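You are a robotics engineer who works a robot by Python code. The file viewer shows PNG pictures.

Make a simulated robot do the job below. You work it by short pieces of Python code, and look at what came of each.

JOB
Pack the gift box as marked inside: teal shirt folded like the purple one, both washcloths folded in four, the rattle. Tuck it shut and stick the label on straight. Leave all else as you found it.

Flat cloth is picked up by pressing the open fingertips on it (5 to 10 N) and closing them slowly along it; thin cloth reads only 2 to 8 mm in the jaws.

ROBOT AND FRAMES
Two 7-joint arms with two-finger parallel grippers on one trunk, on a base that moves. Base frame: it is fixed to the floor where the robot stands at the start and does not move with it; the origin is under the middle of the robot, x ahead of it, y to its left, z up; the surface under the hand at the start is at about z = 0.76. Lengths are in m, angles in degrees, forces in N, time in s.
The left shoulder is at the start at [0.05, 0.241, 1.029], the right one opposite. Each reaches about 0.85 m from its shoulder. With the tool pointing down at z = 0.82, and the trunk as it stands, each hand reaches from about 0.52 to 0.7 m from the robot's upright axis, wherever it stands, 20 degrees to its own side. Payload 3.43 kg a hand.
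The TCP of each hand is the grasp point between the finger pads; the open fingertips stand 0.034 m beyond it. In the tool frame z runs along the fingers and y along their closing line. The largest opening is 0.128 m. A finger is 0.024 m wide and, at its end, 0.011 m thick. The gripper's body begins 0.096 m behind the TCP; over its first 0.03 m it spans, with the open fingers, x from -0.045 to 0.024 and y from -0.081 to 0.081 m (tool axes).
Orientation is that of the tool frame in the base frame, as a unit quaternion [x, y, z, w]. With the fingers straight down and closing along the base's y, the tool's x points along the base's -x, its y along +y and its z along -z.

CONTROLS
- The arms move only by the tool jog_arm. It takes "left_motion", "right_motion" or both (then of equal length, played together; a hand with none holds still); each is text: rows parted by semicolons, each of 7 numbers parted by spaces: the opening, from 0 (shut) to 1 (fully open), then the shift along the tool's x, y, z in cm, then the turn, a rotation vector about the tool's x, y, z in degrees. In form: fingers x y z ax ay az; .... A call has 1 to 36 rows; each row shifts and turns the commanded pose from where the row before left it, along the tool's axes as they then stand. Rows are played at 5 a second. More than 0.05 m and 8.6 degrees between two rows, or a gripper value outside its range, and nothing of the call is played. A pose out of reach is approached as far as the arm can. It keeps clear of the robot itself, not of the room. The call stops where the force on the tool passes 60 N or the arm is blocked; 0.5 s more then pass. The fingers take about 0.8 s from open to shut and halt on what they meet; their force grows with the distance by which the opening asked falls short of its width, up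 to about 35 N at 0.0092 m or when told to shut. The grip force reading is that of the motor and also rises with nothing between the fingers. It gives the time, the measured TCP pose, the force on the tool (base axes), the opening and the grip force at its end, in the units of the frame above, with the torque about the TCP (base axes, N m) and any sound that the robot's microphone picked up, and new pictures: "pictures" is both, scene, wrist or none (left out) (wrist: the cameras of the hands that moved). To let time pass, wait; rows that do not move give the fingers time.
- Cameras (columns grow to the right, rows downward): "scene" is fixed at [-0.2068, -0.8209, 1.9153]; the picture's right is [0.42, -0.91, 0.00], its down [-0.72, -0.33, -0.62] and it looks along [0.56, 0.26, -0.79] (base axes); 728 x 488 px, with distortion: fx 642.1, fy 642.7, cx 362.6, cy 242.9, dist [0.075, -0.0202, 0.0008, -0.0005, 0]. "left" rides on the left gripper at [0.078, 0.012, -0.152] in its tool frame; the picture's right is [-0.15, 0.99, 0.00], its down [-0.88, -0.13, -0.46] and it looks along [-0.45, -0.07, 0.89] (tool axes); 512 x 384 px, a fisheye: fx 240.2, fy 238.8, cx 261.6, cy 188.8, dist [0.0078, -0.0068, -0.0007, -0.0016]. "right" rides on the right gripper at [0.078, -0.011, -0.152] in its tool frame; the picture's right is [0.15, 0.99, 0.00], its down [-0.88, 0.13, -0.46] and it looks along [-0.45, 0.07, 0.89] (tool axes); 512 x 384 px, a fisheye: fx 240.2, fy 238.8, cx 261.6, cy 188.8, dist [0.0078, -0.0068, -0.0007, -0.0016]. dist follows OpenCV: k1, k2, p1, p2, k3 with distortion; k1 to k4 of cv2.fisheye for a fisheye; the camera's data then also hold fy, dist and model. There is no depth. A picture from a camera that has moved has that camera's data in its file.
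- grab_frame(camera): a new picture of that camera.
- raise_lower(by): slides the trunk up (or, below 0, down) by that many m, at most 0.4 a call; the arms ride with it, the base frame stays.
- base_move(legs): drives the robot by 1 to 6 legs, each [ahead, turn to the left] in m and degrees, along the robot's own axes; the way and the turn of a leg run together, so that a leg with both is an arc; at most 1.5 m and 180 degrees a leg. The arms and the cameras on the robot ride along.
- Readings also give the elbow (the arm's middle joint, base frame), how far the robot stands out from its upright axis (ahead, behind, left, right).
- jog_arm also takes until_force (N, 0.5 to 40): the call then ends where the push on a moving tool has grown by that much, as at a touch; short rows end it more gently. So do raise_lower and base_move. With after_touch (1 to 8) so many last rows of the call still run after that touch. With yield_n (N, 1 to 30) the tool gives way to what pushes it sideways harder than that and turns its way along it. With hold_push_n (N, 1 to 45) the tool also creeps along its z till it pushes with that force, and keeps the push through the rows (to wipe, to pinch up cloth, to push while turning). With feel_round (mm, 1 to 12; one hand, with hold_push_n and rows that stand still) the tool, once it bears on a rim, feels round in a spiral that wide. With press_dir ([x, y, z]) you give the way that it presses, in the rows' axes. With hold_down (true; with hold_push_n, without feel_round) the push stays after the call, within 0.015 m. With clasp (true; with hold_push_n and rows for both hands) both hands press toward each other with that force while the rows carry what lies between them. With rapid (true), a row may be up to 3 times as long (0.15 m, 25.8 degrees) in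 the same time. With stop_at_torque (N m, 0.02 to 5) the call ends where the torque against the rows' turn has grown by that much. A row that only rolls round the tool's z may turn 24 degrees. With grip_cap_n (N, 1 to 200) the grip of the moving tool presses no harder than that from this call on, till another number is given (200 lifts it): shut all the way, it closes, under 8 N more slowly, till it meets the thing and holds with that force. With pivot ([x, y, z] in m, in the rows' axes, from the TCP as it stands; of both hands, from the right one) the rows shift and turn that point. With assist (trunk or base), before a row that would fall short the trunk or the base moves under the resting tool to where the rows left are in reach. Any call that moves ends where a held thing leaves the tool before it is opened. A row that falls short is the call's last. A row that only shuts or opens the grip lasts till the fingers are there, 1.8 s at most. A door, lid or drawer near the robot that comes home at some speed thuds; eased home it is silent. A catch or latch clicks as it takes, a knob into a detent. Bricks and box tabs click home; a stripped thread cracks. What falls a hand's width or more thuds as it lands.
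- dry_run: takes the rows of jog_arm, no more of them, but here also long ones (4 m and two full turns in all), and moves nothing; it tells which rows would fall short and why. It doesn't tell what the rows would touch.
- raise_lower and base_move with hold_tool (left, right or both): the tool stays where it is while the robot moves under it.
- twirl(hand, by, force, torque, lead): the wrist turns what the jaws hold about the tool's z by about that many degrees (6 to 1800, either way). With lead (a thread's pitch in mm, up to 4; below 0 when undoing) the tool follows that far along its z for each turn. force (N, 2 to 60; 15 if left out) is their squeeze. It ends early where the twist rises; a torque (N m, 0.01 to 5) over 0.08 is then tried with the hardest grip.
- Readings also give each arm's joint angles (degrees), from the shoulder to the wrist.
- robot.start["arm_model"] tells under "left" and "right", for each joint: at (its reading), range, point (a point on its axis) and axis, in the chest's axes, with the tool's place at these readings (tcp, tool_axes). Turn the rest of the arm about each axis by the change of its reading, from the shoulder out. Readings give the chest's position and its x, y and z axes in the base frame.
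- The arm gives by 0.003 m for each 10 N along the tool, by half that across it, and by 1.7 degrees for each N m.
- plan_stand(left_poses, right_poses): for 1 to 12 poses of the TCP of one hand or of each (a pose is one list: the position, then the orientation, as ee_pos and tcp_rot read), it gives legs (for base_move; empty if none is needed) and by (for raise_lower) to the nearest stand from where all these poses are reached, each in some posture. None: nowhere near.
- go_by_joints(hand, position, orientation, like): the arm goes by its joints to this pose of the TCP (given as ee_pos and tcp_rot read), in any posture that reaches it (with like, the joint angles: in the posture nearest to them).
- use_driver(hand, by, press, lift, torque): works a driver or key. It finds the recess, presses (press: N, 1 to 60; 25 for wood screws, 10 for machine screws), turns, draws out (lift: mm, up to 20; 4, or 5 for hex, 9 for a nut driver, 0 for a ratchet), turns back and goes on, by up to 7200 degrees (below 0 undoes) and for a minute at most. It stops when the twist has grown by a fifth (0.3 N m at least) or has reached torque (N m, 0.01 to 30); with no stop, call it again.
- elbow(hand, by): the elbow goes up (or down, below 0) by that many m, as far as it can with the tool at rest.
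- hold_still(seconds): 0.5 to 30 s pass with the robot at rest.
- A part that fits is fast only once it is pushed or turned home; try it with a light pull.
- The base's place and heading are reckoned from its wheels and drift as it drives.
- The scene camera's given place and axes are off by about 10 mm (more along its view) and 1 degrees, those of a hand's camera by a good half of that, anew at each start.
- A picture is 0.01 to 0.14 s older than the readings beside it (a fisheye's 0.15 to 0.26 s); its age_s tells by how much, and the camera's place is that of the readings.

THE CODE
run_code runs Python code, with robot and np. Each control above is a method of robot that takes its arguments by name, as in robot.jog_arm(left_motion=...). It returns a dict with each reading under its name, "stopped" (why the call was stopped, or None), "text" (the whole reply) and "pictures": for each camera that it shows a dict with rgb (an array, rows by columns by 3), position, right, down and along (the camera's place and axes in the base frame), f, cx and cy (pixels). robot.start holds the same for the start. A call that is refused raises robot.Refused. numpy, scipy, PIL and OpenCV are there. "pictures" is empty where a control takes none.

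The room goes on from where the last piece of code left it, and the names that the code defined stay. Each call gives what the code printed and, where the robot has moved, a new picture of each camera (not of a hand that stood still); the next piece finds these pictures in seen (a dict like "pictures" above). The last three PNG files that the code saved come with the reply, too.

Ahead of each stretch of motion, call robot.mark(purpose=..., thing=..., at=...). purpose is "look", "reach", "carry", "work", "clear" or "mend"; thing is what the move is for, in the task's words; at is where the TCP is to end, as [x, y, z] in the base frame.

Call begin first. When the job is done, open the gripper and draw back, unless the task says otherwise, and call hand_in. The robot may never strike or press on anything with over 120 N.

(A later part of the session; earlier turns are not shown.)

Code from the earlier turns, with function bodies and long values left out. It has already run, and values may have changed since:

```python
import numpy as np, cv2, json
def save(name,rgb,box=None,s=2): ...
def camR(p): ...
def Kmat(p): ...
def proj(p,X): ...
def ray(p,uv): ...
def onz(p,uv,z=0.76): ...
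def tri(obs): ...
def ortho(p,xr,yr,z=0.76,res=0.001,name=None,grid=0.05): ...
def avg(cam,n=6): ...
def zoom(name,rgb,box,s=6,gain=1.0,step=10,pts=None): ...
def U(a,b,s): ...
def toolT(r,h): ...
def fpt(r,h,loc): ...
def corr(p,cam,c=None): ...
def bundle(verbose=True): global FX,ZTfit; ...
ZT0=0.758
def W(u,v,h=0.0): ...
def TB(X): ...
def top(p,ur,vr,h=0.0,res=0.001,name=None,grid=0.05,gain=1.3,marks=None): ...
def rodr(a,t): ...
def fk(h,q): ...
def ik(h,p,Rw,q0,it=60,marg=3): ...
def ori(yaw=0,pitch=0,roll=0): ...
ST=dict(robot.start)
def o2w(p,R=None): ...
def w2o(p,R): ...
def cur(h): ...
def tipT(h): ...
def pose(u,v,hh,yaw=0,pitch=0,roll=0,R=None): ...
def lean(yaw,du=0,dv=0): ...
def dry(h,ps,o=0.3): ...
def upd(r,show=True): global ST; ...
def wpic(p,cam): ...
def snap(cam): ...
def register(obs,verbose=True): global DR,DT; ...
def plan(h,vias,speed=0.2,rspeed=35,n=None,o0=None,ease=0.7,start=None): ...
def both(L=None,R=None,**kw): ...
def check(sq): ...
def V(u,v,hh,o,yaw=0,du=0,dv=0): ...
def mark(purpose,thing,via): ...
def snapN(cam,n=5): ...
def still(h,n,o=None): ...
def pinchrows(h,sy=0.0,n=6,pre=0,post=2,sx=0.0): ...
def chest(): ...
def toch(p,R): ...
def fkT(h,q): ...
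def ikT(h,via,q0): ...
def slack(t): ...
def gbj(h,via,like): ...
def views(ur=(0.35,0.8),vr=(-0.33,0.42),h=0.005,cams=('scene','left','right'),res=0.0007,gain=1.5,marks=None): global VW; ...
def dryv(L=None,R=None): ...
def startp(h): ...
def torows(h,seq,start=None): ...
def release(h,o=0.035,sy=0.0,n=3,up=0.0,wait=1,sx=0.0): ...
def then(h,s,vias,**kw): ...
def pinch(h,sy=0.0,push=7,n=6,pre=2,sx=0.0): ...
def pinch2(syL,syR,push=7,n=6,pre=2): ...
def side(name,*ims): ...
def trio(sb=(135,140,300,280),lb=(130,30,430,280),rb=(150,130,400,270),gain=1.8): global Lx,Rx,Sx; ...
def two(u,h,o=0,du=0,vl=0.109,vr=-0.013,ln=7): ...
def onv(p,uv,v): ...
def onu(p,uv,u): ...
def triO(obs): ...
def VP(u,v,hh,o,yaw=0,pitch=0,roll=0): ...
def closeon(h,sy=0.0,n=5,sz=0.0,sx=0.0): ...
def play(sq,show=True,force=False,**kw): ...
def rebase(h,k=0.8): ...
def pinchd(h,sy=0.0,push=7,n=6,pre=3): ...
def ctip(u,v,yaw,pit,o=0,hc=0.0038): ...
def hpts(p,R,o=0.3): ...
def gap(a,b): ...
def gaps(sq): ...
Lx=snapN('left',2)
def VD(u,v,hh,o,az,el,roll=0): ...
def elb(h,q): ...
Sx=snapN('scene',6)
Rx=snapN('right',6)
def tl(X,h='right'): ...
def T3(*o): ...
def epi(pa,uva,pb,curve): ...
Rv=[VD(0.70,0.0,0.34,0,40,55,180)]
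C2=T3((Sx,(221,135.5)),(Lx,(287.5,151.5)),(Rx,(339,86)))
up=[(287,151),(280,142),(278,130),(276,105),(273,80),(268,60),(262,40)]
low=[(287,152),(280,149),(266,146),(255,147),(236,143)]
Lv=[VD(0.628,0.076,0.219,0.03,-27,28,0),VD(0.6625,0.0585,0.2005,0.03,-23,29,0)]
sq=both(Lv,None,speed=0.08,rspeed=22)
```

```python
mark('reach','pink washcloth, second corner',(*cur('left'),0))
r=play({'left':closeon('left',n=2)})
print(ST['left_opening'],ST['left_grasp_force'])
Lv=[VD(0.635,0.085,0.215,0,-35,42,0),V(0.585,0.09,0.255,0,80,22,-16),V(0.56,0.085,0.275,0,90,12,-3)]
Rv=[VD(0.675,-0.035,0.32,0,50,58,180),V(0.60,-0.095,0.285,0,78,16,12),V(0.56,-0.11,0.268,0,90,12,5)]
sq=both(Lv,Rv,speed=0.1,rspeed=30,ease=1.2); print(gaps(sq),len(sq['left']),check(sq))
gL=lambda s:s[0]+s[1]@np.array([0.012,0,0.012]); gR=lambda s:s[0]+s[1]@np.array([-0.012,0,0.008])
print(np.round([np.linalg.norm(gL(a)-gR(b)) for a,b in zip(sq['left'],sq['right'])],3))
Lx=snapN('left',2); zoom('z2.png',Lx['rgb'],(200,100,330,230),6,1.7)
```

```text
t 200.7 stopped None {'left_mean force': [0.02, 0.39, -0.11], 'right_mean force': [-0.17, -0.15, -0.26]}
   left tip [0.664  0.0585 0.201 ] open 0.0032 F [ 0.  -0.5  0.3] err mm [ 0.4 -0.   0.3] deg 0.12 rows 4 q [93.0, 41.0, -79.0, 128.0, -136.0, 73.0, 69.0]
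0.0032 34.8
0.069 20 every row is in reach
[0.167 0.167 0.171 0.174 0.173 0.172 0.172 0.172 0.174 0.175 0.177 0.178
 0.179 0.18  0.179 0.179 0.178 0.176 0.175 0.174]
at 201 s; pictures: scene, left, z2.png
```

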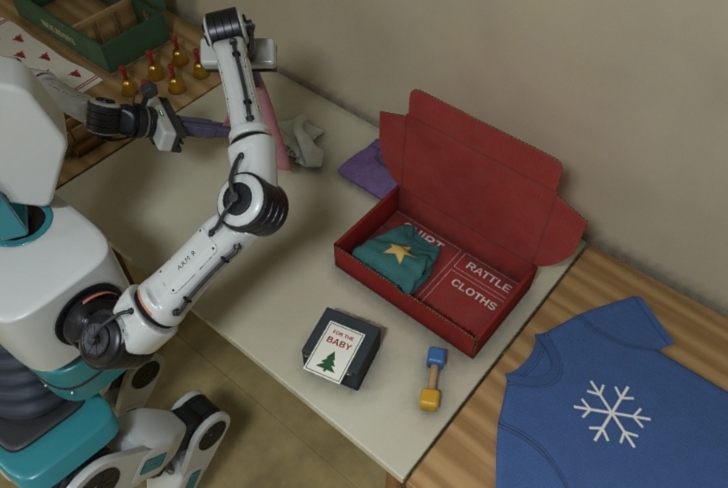

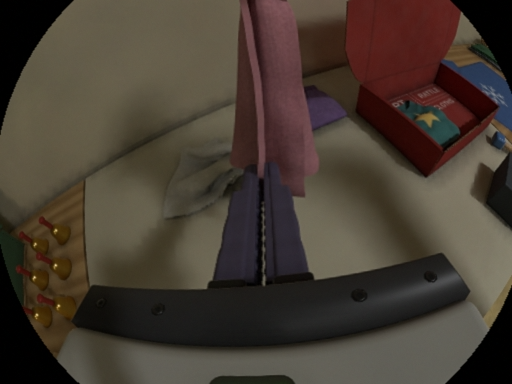

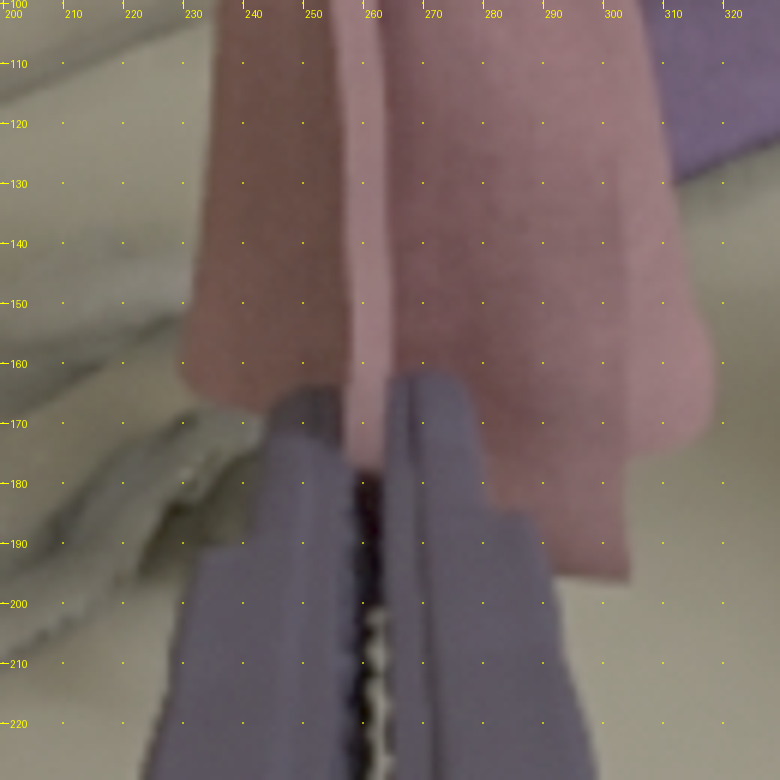

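```python
mark('work','pink washcloth, spread',Lv[-1])
sq=both(Lv,Rv,speed=0.1,rspeed=30,ease=1.2)
r=play(sq)
robot.hold_still(seconds=0.5)
trio(sb=(140,100,320,260),lb=(150,0,400,260),rb=(150,0,400,260),gain=1.7)
```

```text
t 205.5 stopped None {}
   left tip [0.56   0.0855 0.2753] open 0.0029 F [ 0.   0.2 -1. ] err mm [-0.   0.7  0.3] deg 0.25 rows 20 q [123.0, 24.0, -81.0, 91.0, -69.0, 103.0, -18.0]
   right tip [ 0.5606 -0.1092  0.2688] open 0.0027 F [ 0.1 -0.2  0. ] err mm [0.6 0.8 0.8] deg 0.13 rows 20 q [128.0, 35.0, -90.0, 96.0, 115.0, -98.0, -25.0]
at 208 s; pictures: scene, right, left, z1.png, z2.png, z3.png
```

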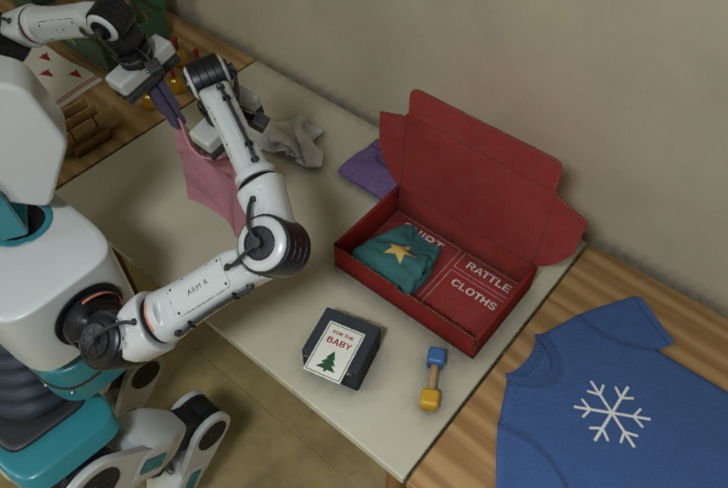

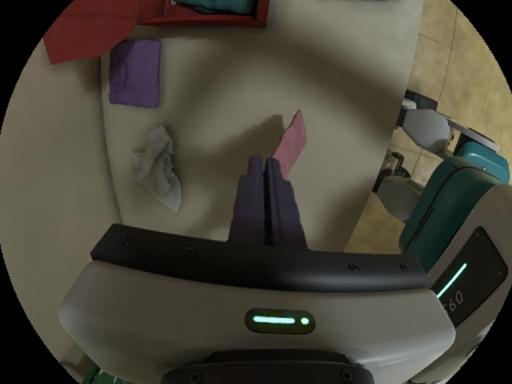

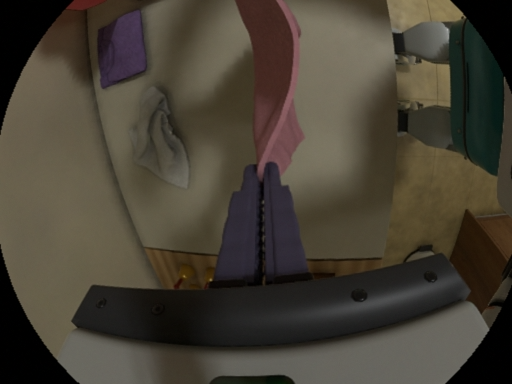

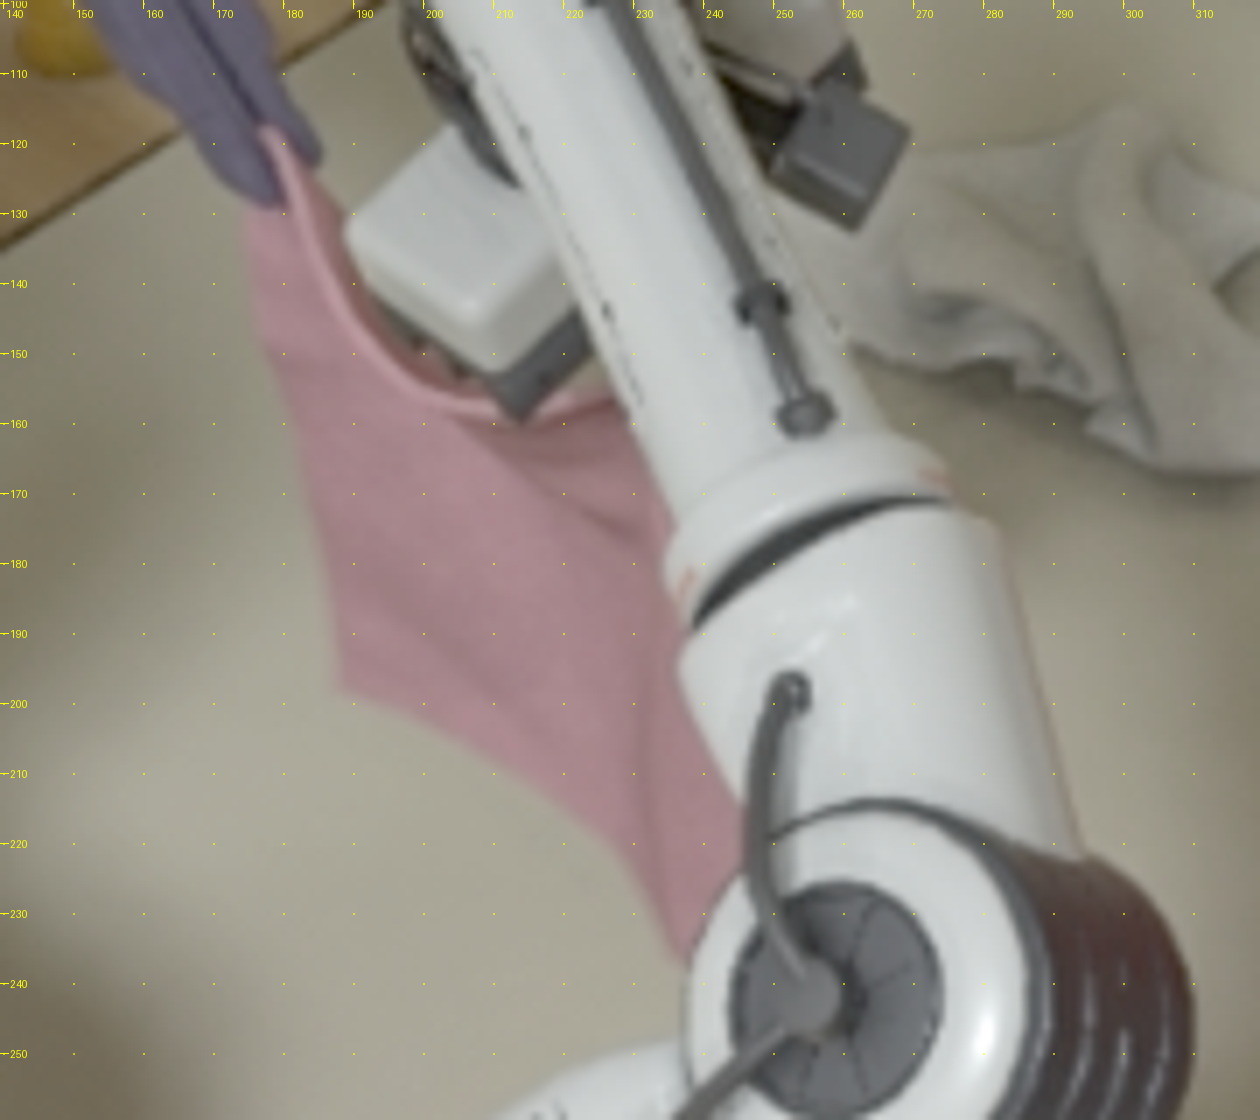

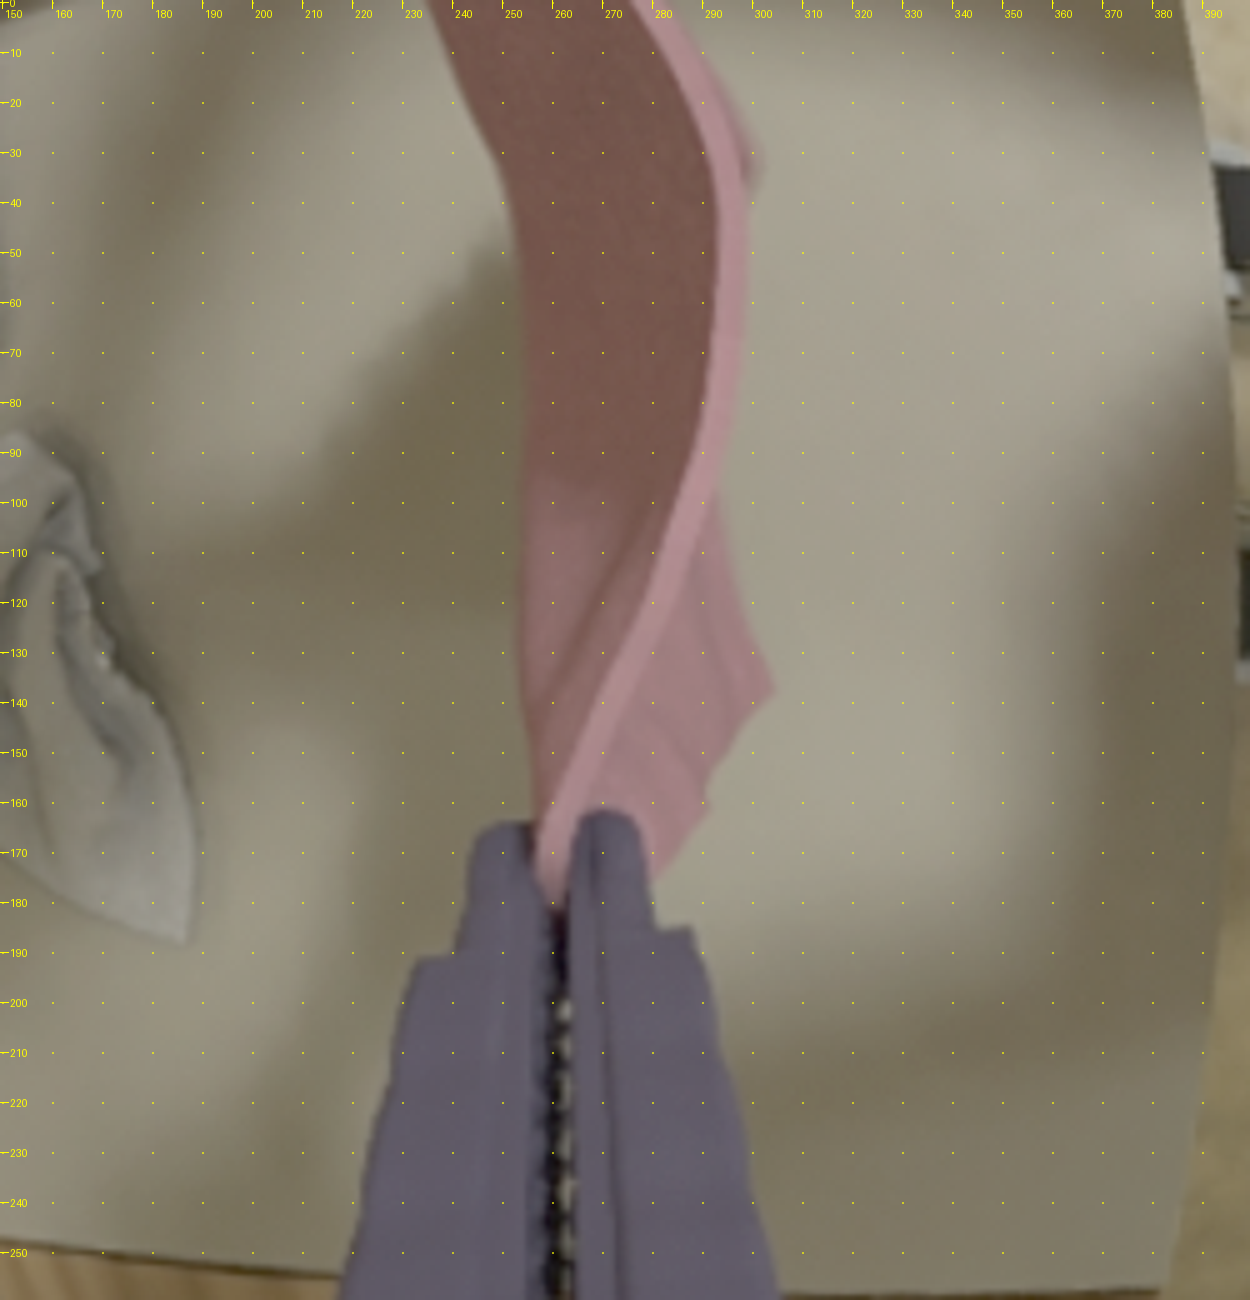

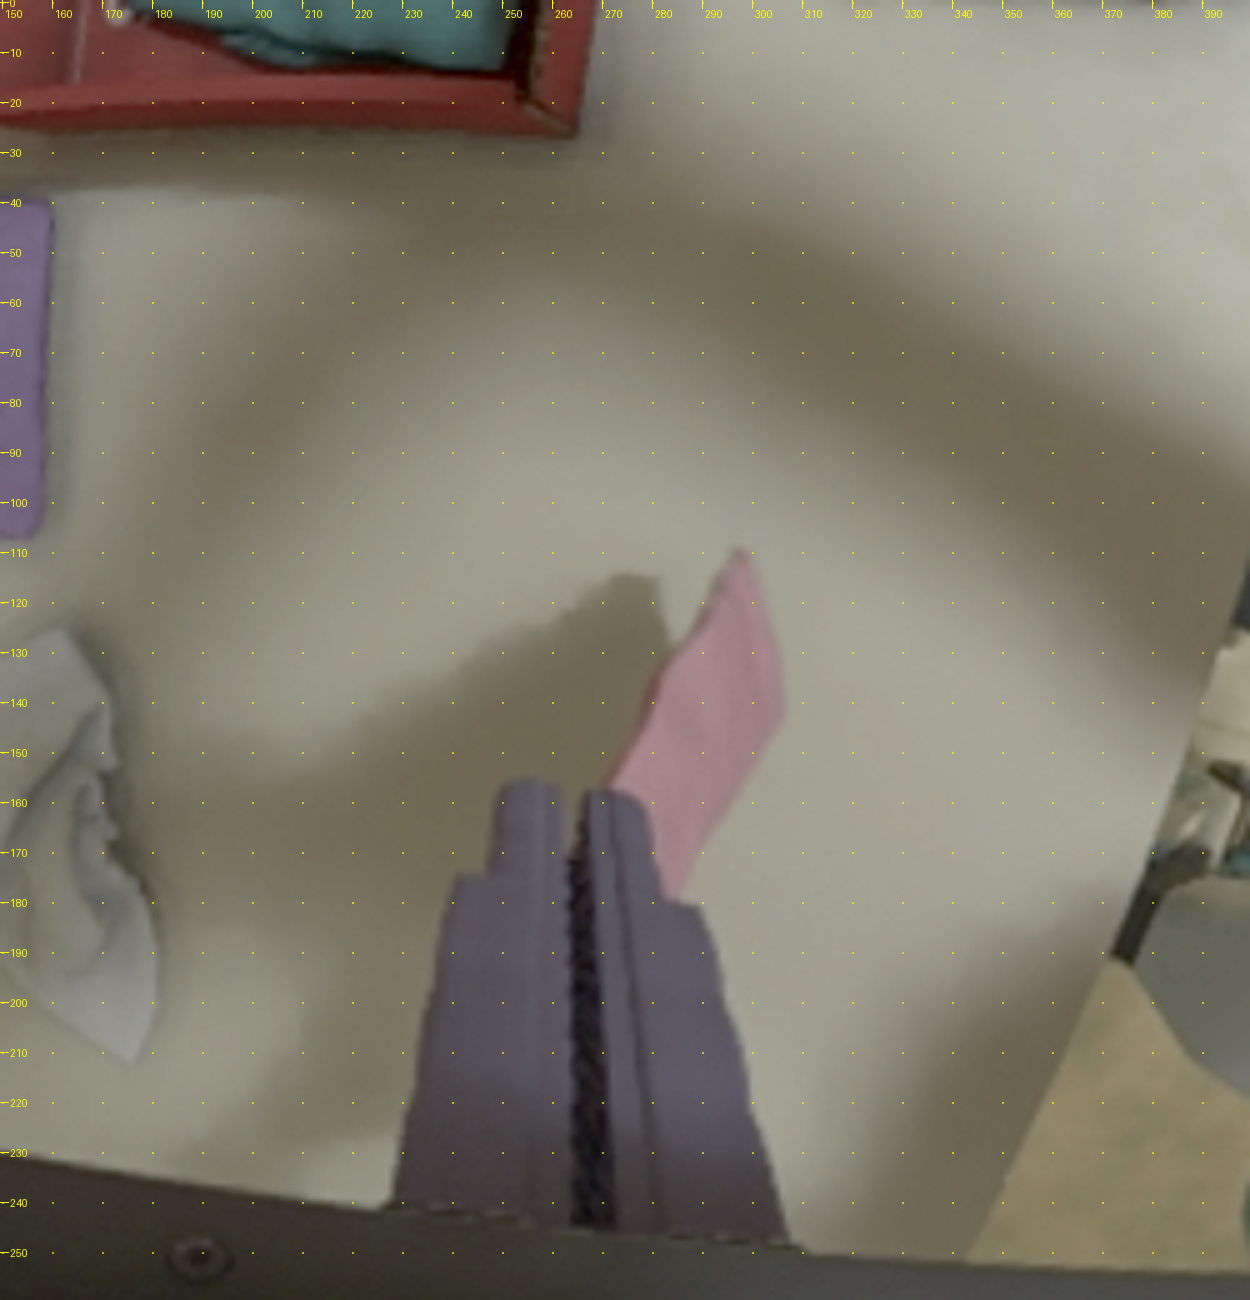

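```python
BL=T3((Sx,(187.5,198)),(Lx,(304,137)))
BR=T3((Sx,(238,238.5)),(Rx,(297,109)))
topS=[(178,119),(181,127),(185,138),(191,149),(198,155.5),(207,158),(217,158),(228,156)]
pts=[epi(Lx,uv,Sx,topS) for uv in((260,172),(268,148),(281,120),(290,92),(294,65),(294,35),(280,3))]
p,R=cur('right'); g=TB(p+R@np.array([-0.012,0,0.003])).ravel(); p,R=cur('left'); g0=TB(p+R@np.array([0.012,0,0.012])).ravel()
P=np.array([g0]+pts+[g]); print(P.round(3)); print(np.linalg.norm(np.diff(P,axis=0),axis=1).sum(), np.linalg.norm(BL-BR))
```

```text
[0.5368 0.1034 0.0526] [0.4 0.6]
[ 0.5308 -0.1131  0.0826] [12.3 16.7]
(260, 172) [191.7 149.6] [0.5946 0.1257 0.1494] [0.1 0.1]
(268, 148) [192.7 150.5] [0.5701 0.0818 0.191 ] [0. 0.]
(281, 120) [190.3 147.7] [0.5444 0.0443 0.2402] [0. 0.]
(290, 92) [191.7 149.6] [0.532  0.0202 0.2586] [0.1 0. ]
(294, 65) [195.6 153.3] [ 5.260e-01 -1.000e-04  2.652e-01] [0. 0.]
(294, 35) [200.6 156.2] [ 0.5225 -0.0214  0.273 ] [0.3 0.1]
(280, 3) [211.2 158. ] [ 0.5285 -0.0458  0.2786] [0.4 0.1]
[[ 0.555  0.075  0.297]
 [ 0.595  0.126  0.149]
 [ 0.57   0.082  0.191]
 [ 0.544  0.044  0.24 ]
 [ 0.532  0.02   0.259]
 [ 0.526 -0.     0.265]
 [ 0.522 -0.021  0.273]
 [ 0.529 -0.046  0.279]
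 [ 0.554 -0.1    0.3  ]]
0.46100535199700104 0.21868078924157935
at 208 s; pictures: none, as the robot has not moved
```

```python
print(TB(onz(Rx,(297,109),ZT0+0.05)),TB(onz(Rx,(297,109),ZT0+0.03)))
def duo(u,h,du,o=0,vl=0.095,vr=-0.118,dh=-0.007,dur=0): return V(u,vl,h,o,90,du,-3),V(u+dur,vr,h+dh,o,90,du,5)
P=[duo(0.575,0.24,9),duo(0.615,0.195,5),duo(0.675,0.145,5),duo(0.73,0.102,7),duo(0.748,0.078,9)]
sq=both([a for a,b in P],[b for a,b in P],speed=0.09,rspeed=30,ease=1.0); print(gaps(sq),len(sq['left']),check(sq))
mark('work','pink washcloth, first fold',P[-1][0])
r=play(sq)
views((0.48,0.85),(-0.22,0.2),0.004,res=0.0005)
```

```text
[[ 0.55184401 -0.12365751  0.05      ]] [[ 0.55267788 -0.11955414  0.03      ]]
0.072 18 every row is in reach
t 212.5 stopped None {}
   left tip [0.7464 0.0939 0.0771] open 0.0027 F [-0.9 -0.   0.4] err mm [-1.4 -1.  -0.8] deg 0.57 rows 18 q [99.0, 12.0, -93.0, 54.0, -86.0, 86.0, -47.0]
   right tip [ 0.7473 -0.118   0.0698] open 0.0027 F [ 0.2 -0.5  0.2] err mm [-0.6 -0.1 -1.2] deg 0.33 rows 18 q [102.0, 20.0, -100.0, 60.0, 102.0, -81.0, -51.0]
at 213 s; pictures: scene, right, left, o1.png, o2.png, o3.png
```

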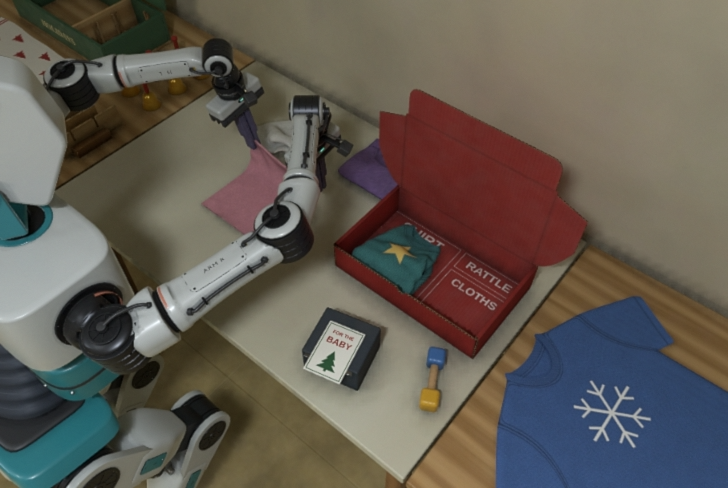

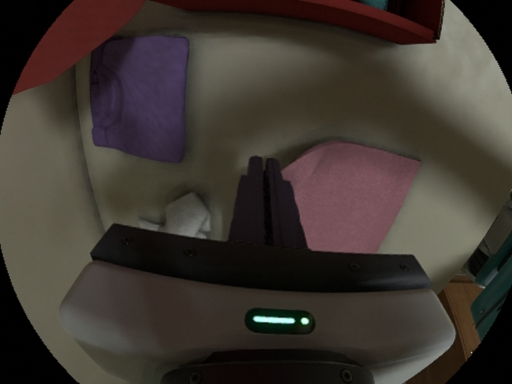

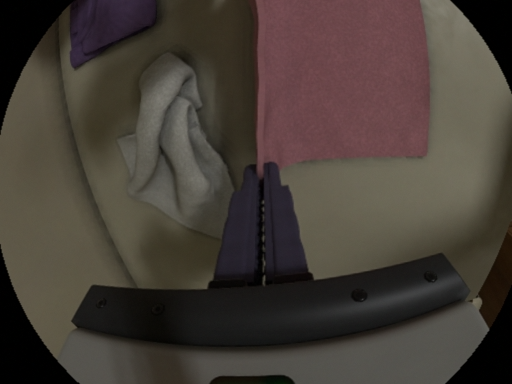

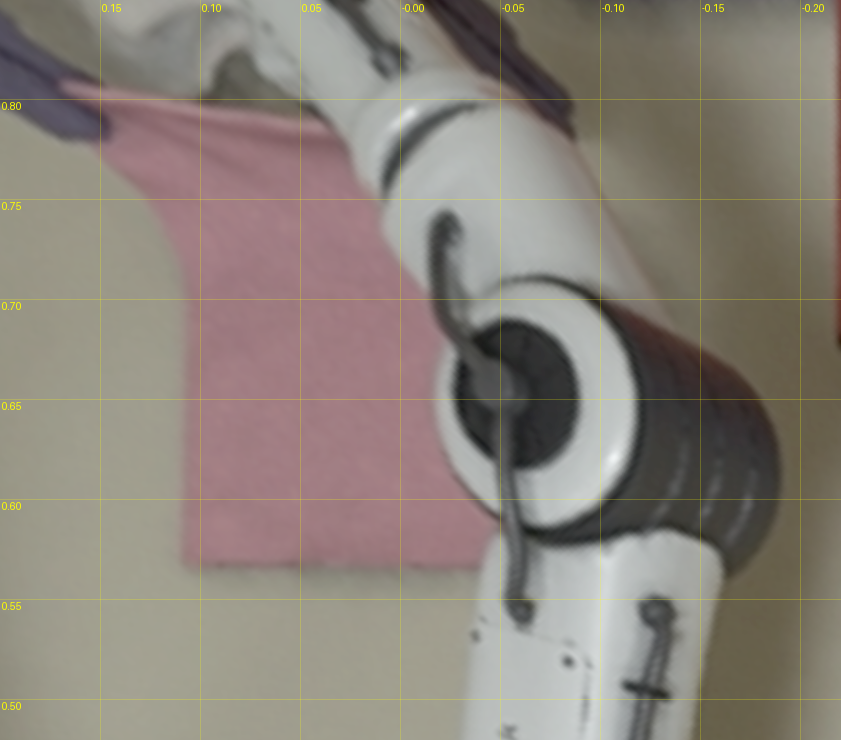

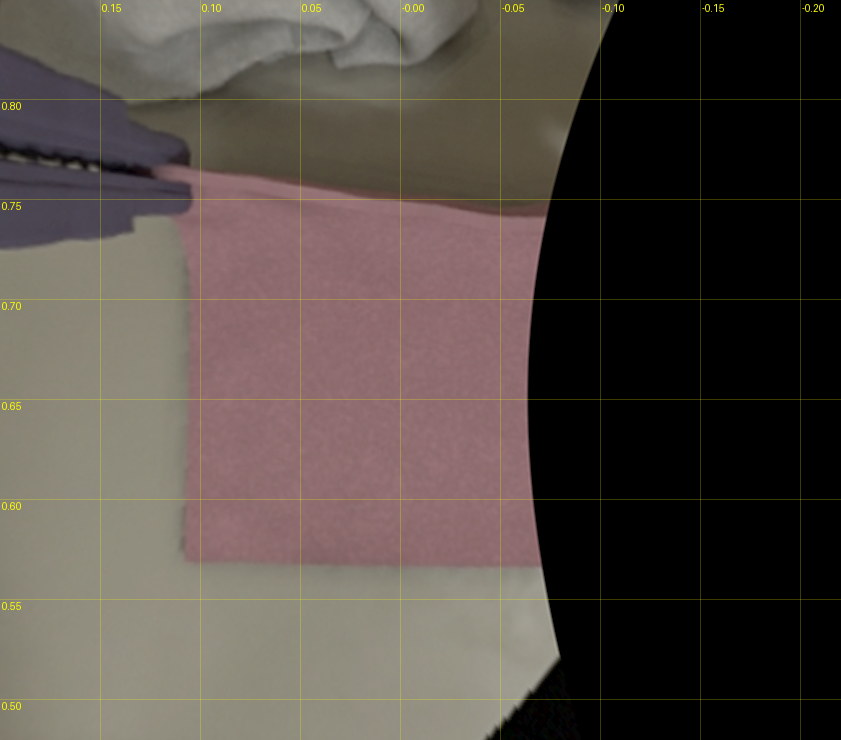

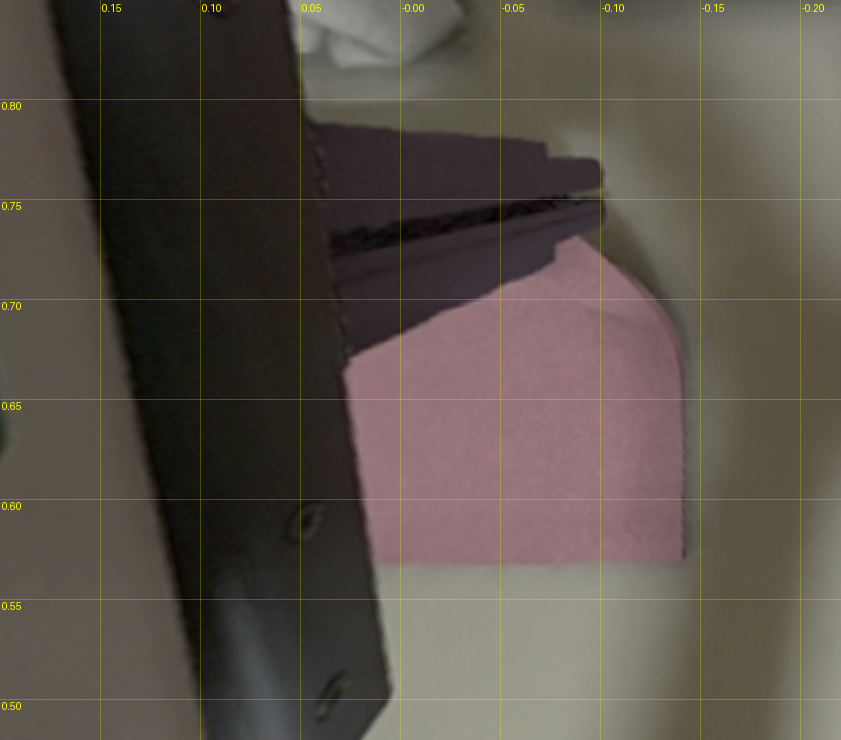

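```python
def duo(u,h,du,o=0,vl=0.095,vr=-0.120,dh=-0.003,dur=0.002): return V(u,vl,h,o,90,du,-3),V(u+dur,vr,h+dh,o,90,du,5)
P=[duo(0.72,0.082,15),duo(0.67,0.072,27),duo(0.622,0.042,38),duo(0.600,0.025,43)]
sq=both([a for a,b in P],[b for a,b in P],speed=0.08,rspeed=25,ease=1.0); print(gaps(sq),len(sq['left']),check(sq))
mark('work','pink washcloth, first fold',P[-1][0])
r=play(sq)
views((0.48,0.78),(-0.22,0.2),0.006,res=0.0005)
```

```text
0.087 14 every row is in reach
t 215.9 stopped None {}
   left tip [0.5977 0.0938 0.0247] open 0.0027 F [-0.2 -0.3 -0.4] err mm [-2.3 -1.3 -0.3] deg 0.27 rows 14 q [99.0, 30.0, -109.0, 131.0, -136.0, 83.0, 19.0]
   right tip [ 0.6016 -0.1206  0.0212] open 0.0027 F [-0.7 -0.7  0.7] err mm [-0.3 -0.5 -0.6] deg 0.42 rows 14 q [103.0, 44.0, -115.0, 135.0, 40.0, -73.0, 14.0]
at 216 s; pictures: scene, right, left, o1.png, o2.png, o3.png
```

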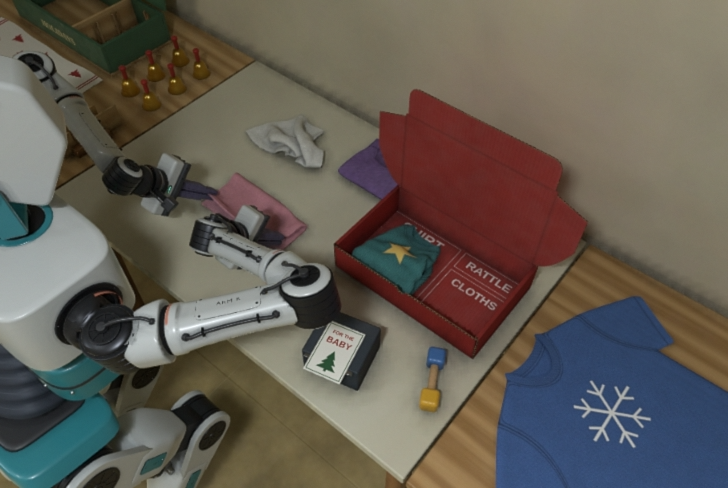

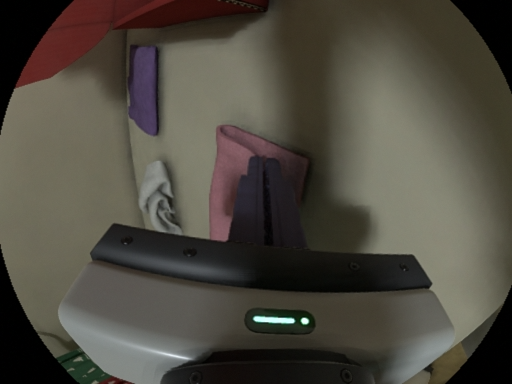

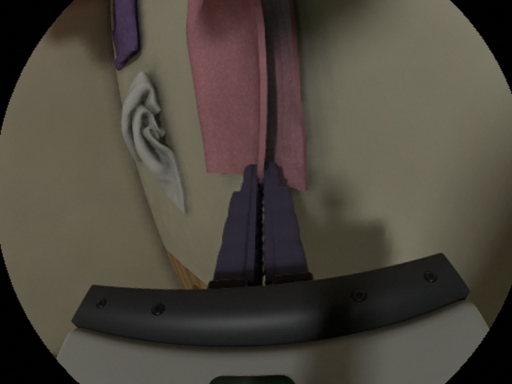

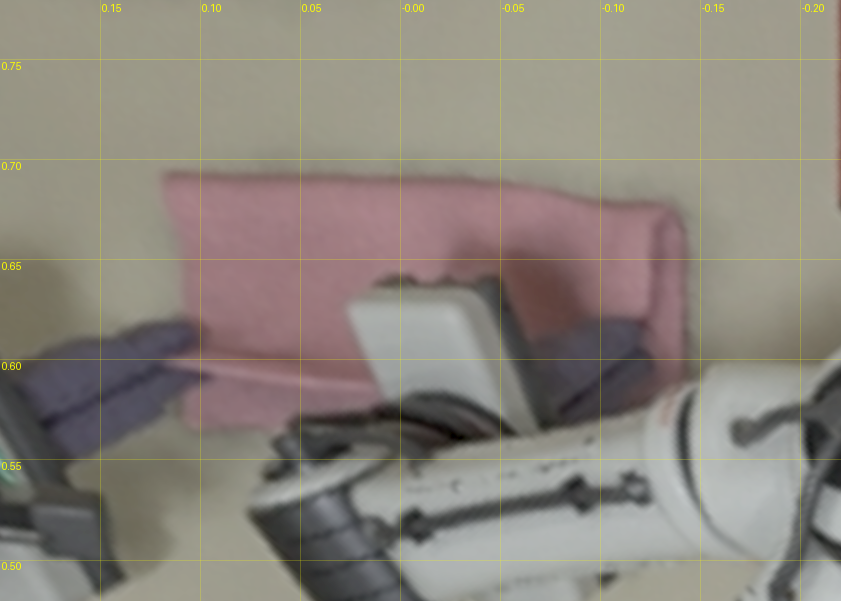

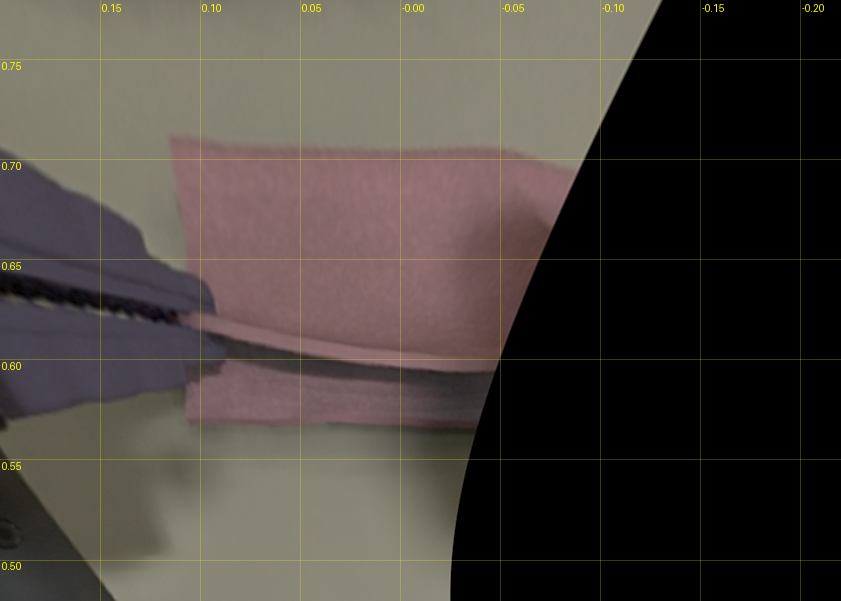

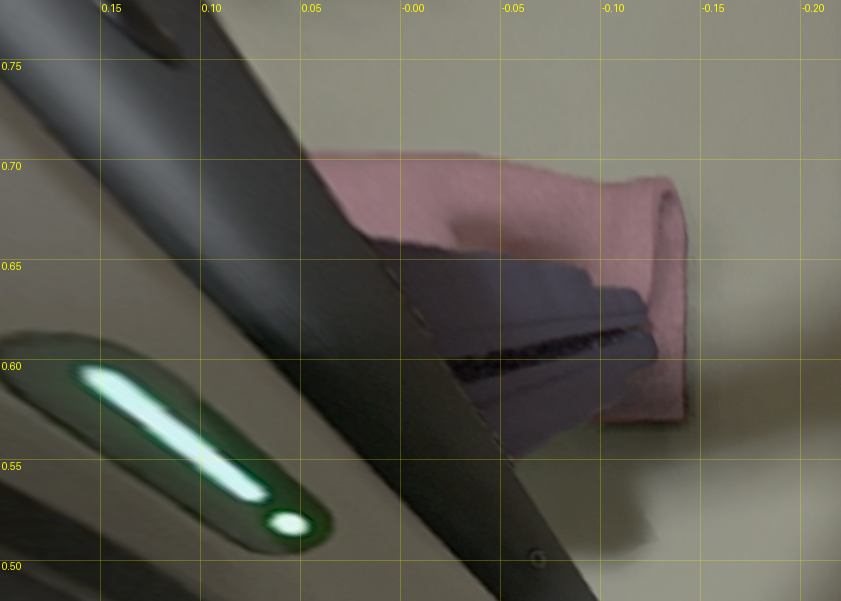

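```python
a,b=V(0.596,0.092,0.019,0,90,44,-3),V(0.606,-0.124,0.018,0,90,44,5)
sq=both([a],[b],n=2)
def rel(s,o,sy,n=2):
    p,R,o0=s[-1]; return s+[(p+R@np.array([0,sy*i/n,0]),R,o0+(o/0.128-o0)*i/n) for i in range(1,n+1)]+[(p+R@np.array([0,sy,0]),R,o/0.128)]*2
def back(s,d,x=0): p,R,o=s[-1]; return (p+R@np.array([x,0,-d]),R,o)
sL=rel(sq['left'],0.02,-0.008); sR=rel(sq['right'],0.02,-0.008)
Lv=[back(sL,0.035),V(0.59,0.15,0.085,0.035,90,25,-5),V(0.66,0.21,0.11,0.045,90,12,-3)]
Rv=[back(sR,0.035,0.012),V(0.575,-0.10,0.085,0.04,60,26,4),V(0.615,-0.02,0.075,0.06,3,4,0)]
n=19
sL=then('left',sL,Lv,n=n,speed=0.1); sR=then('right',sR,Rv,n=n,speed=0.1)
sq={'left':sL,'right':sR}; print(gaps(sq),check(sq))
mark('clear','pink washcloth',Rv[-1])
r=play(sq)
views((0.48,0.78),(-0.22,0.2),0.008,res=0.0005)
```

```text
0.054 every row is in reach
t 221.3 stopped None {}
   left tip [0.6606 0.2099 0.1097] open 0.0437 F [ 0.4 -0.5  0.7] err mm [ 0.7  0.  -0.3] deg 0.27 rows 25 q [108.0, 42.0, -95.0, 93.0, -84.0, 86.0, -39.0]
   right tip [ 0.6149 -0.0197  0.0741] open 0.0595 F [ 0.4  0.5 -0.4] err mm [-0.2  0.2 -0.9] deg 0.3 rows 25 q [106.0, 15.0, -97.0, 84.0, 101.0, -87.0, 64.0]
at 221 s; pictures: scene, right, left, o1.png, o2.png, o3.png
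```

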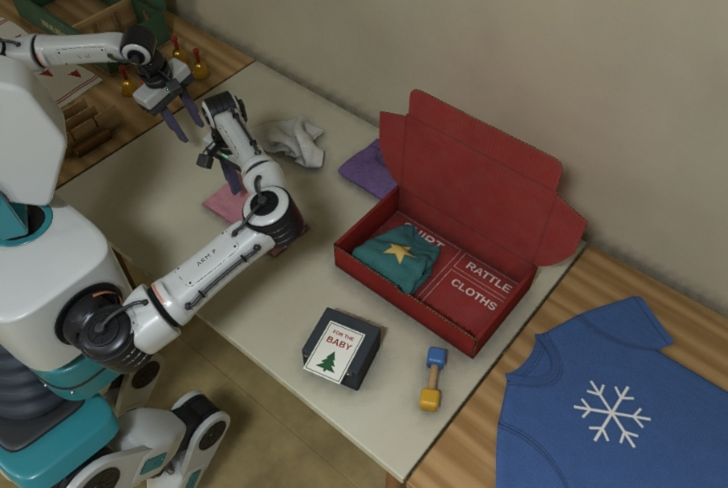

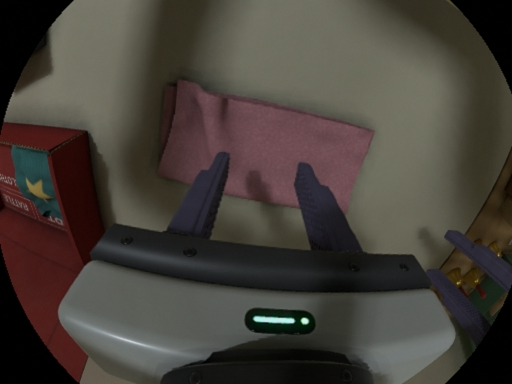

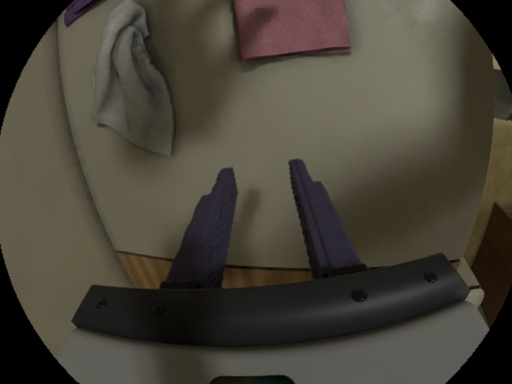

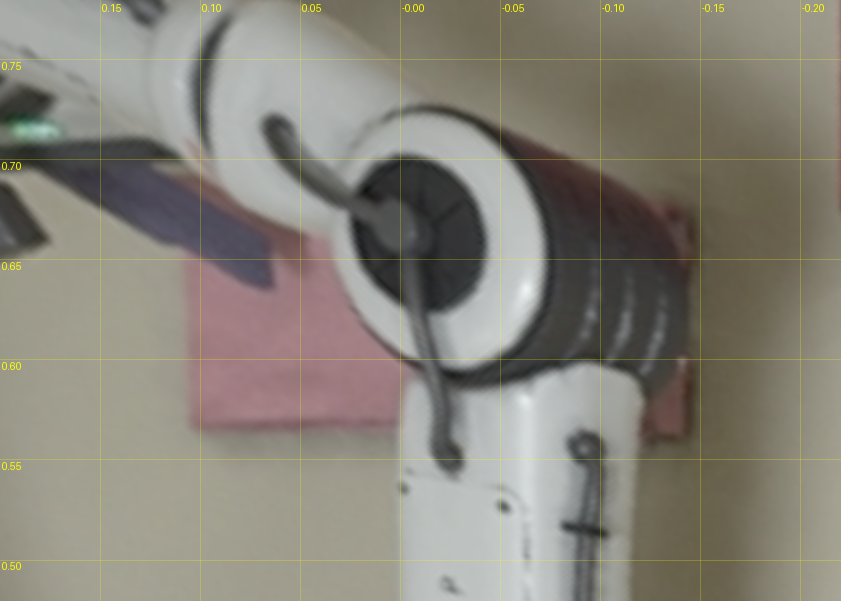

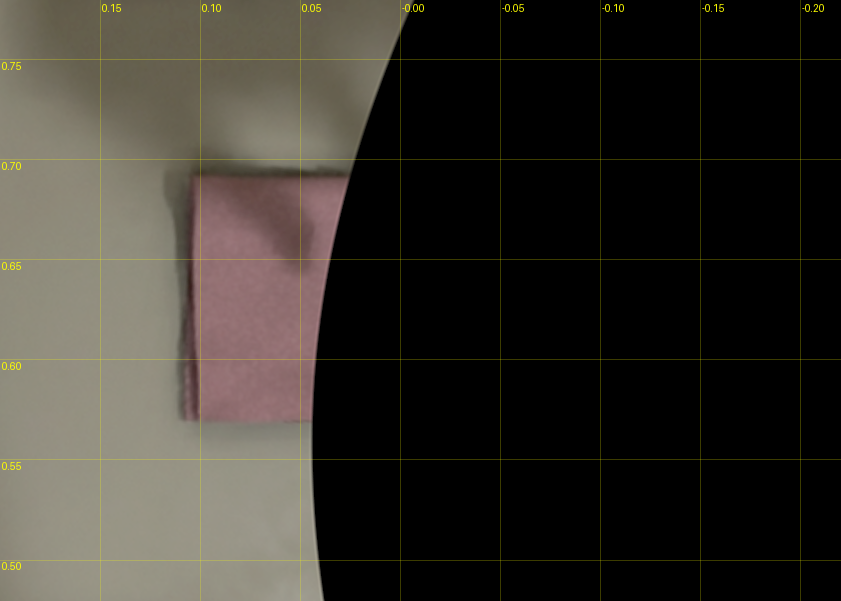

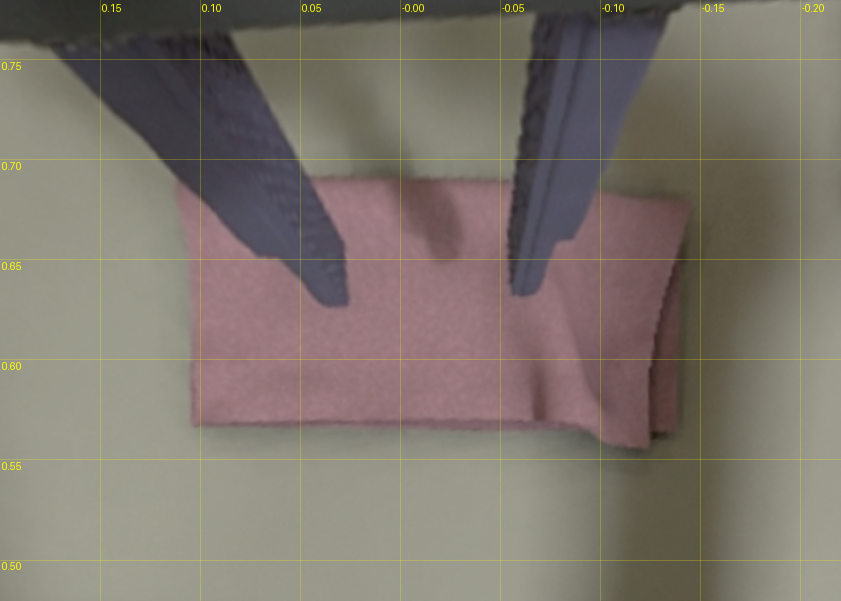

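```python
b=V(0.631,-0.017,0.0135,0.06,0,0,0)
sq=both(None,[V(0.629,-0.017,0.04,0.06,0,1,0),b],speed=0.09)
mark('reach','pink washcloth, middle of the strip',b)
r=play(sq)
R0x=snapN('right',2)
r=pinch('right',0.0,push=8,n=9,pre=3)
views((0.48,0.78),(-0.22,0.2),0.008,res=0.0005)
```

```text
t 222.7 stopped None {}
   right tip [ 0.631  -0.0167  0.0137] open 0.0595 F [0.2 0.1 0.3] err mm [-0.1  0.3  0.2] deg 0.28 rows 5 q [99.0, 12.0, -100.0, 75.0, 100.0, -84.0, 62.0]
pinch right stopped None tip [ 0.633  -0.0163  0.0094] open 0.01 grip 34.0 F [0.0, 2.1, 7.8]
at 227 s; pictures: scene, right, o1.png, o2.png, o3.png
```

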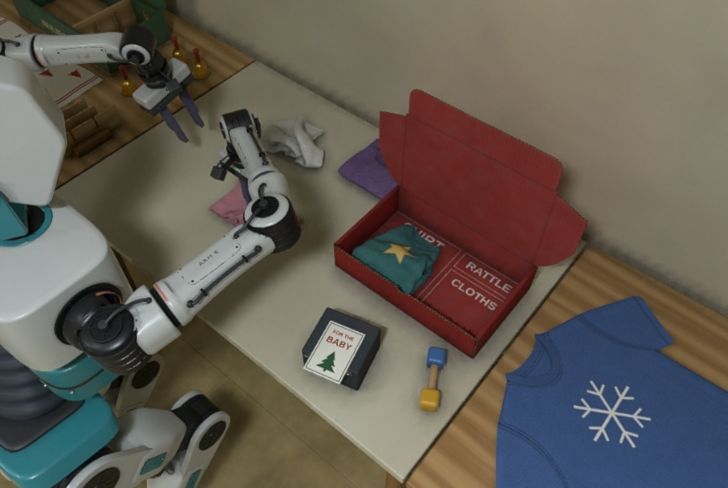

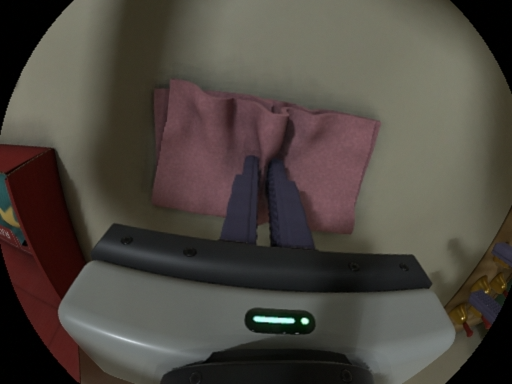

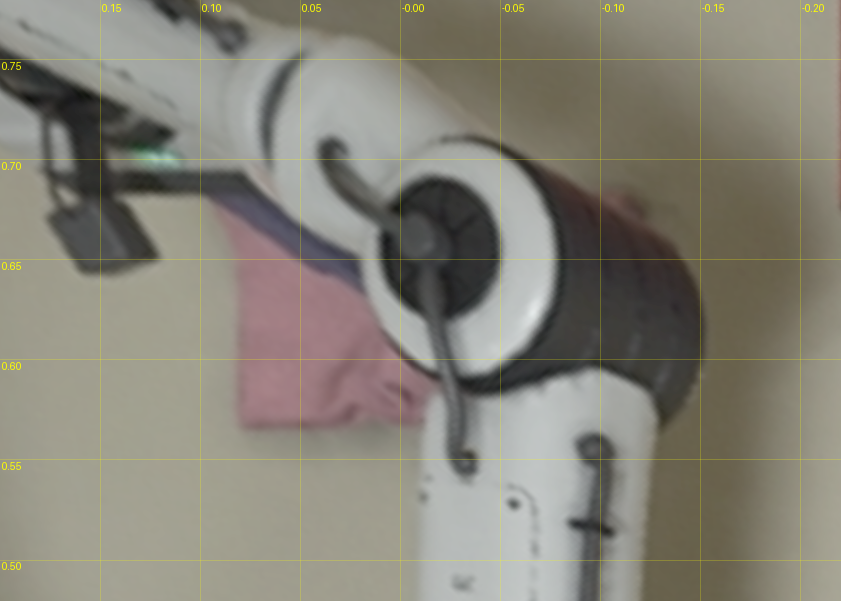

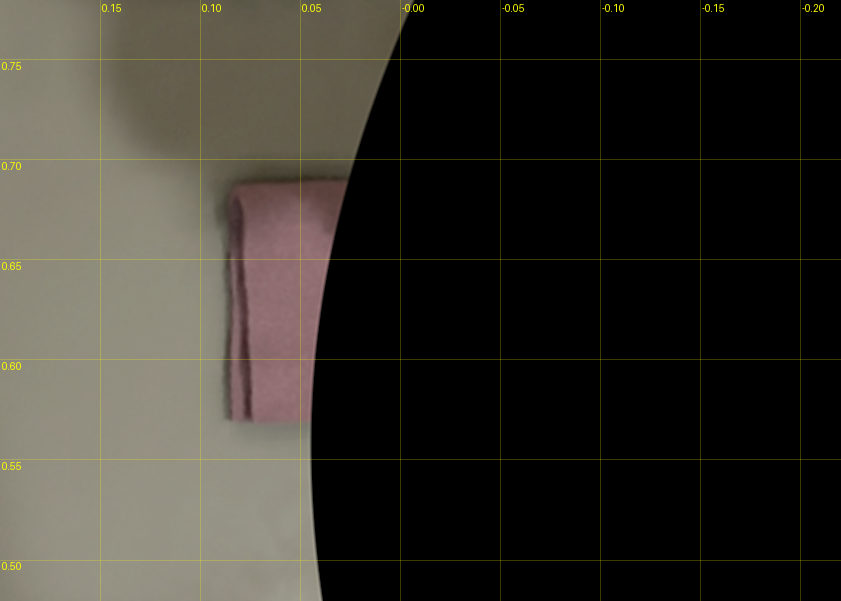

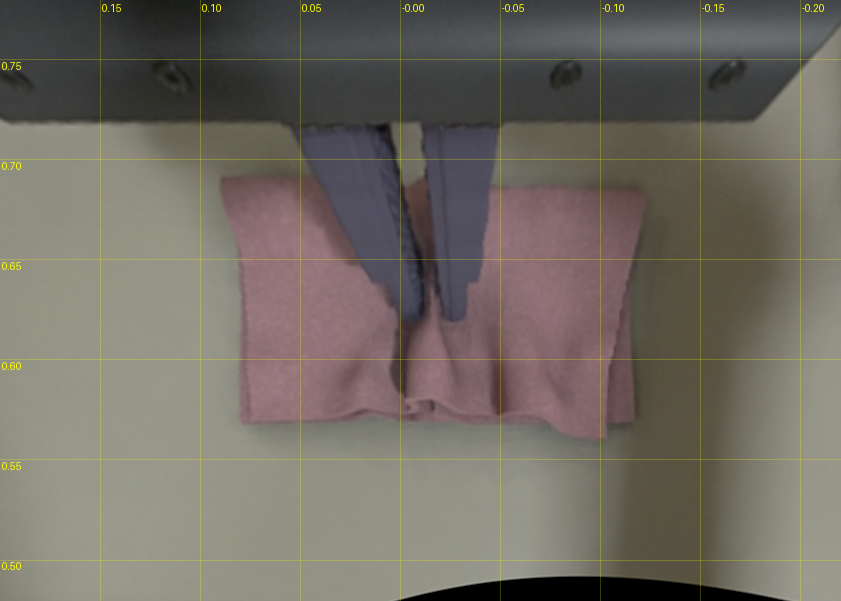

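```python
Rv=[V(0.633,-0.018,0.07,0,0,0,0),V(0.636,-0.05,0.16,0,0,2,-2),V(0.665,-0.26,0.225,0,0,7,-9),V(0.71,-0.47,0.215,0,0,10,-20),V(0.72,-0.54,0.195,0,0,10,-25)]
sq=both(None,Rv,speed=0.16,rspeed=25,ease=1.3); print(gaps(sq),len(sq['right']),check(sq))
mark('carry','pink washcloth',Rv[-1])
r=play(sq)
trio(sb=(420,180,580,350),lb=None,rb=(120,40,400,280),gain=1.7)
```

```text
0.051 24 every row is in reach
t 231.7 stopped None {}
   right tip [ 0.7202 -0.5402  0.1937] open 0.0091 F [ 0.3 -0.   0.1] err mm [ 0.4 -0.2 -1.3] deg 0.4 rows 24 q [115.0, 44.0, -106.0, 49.0, 77.0, -94.0, 0.0]
at 233 s; pictures: scene, right, z1.png, z3.png
```

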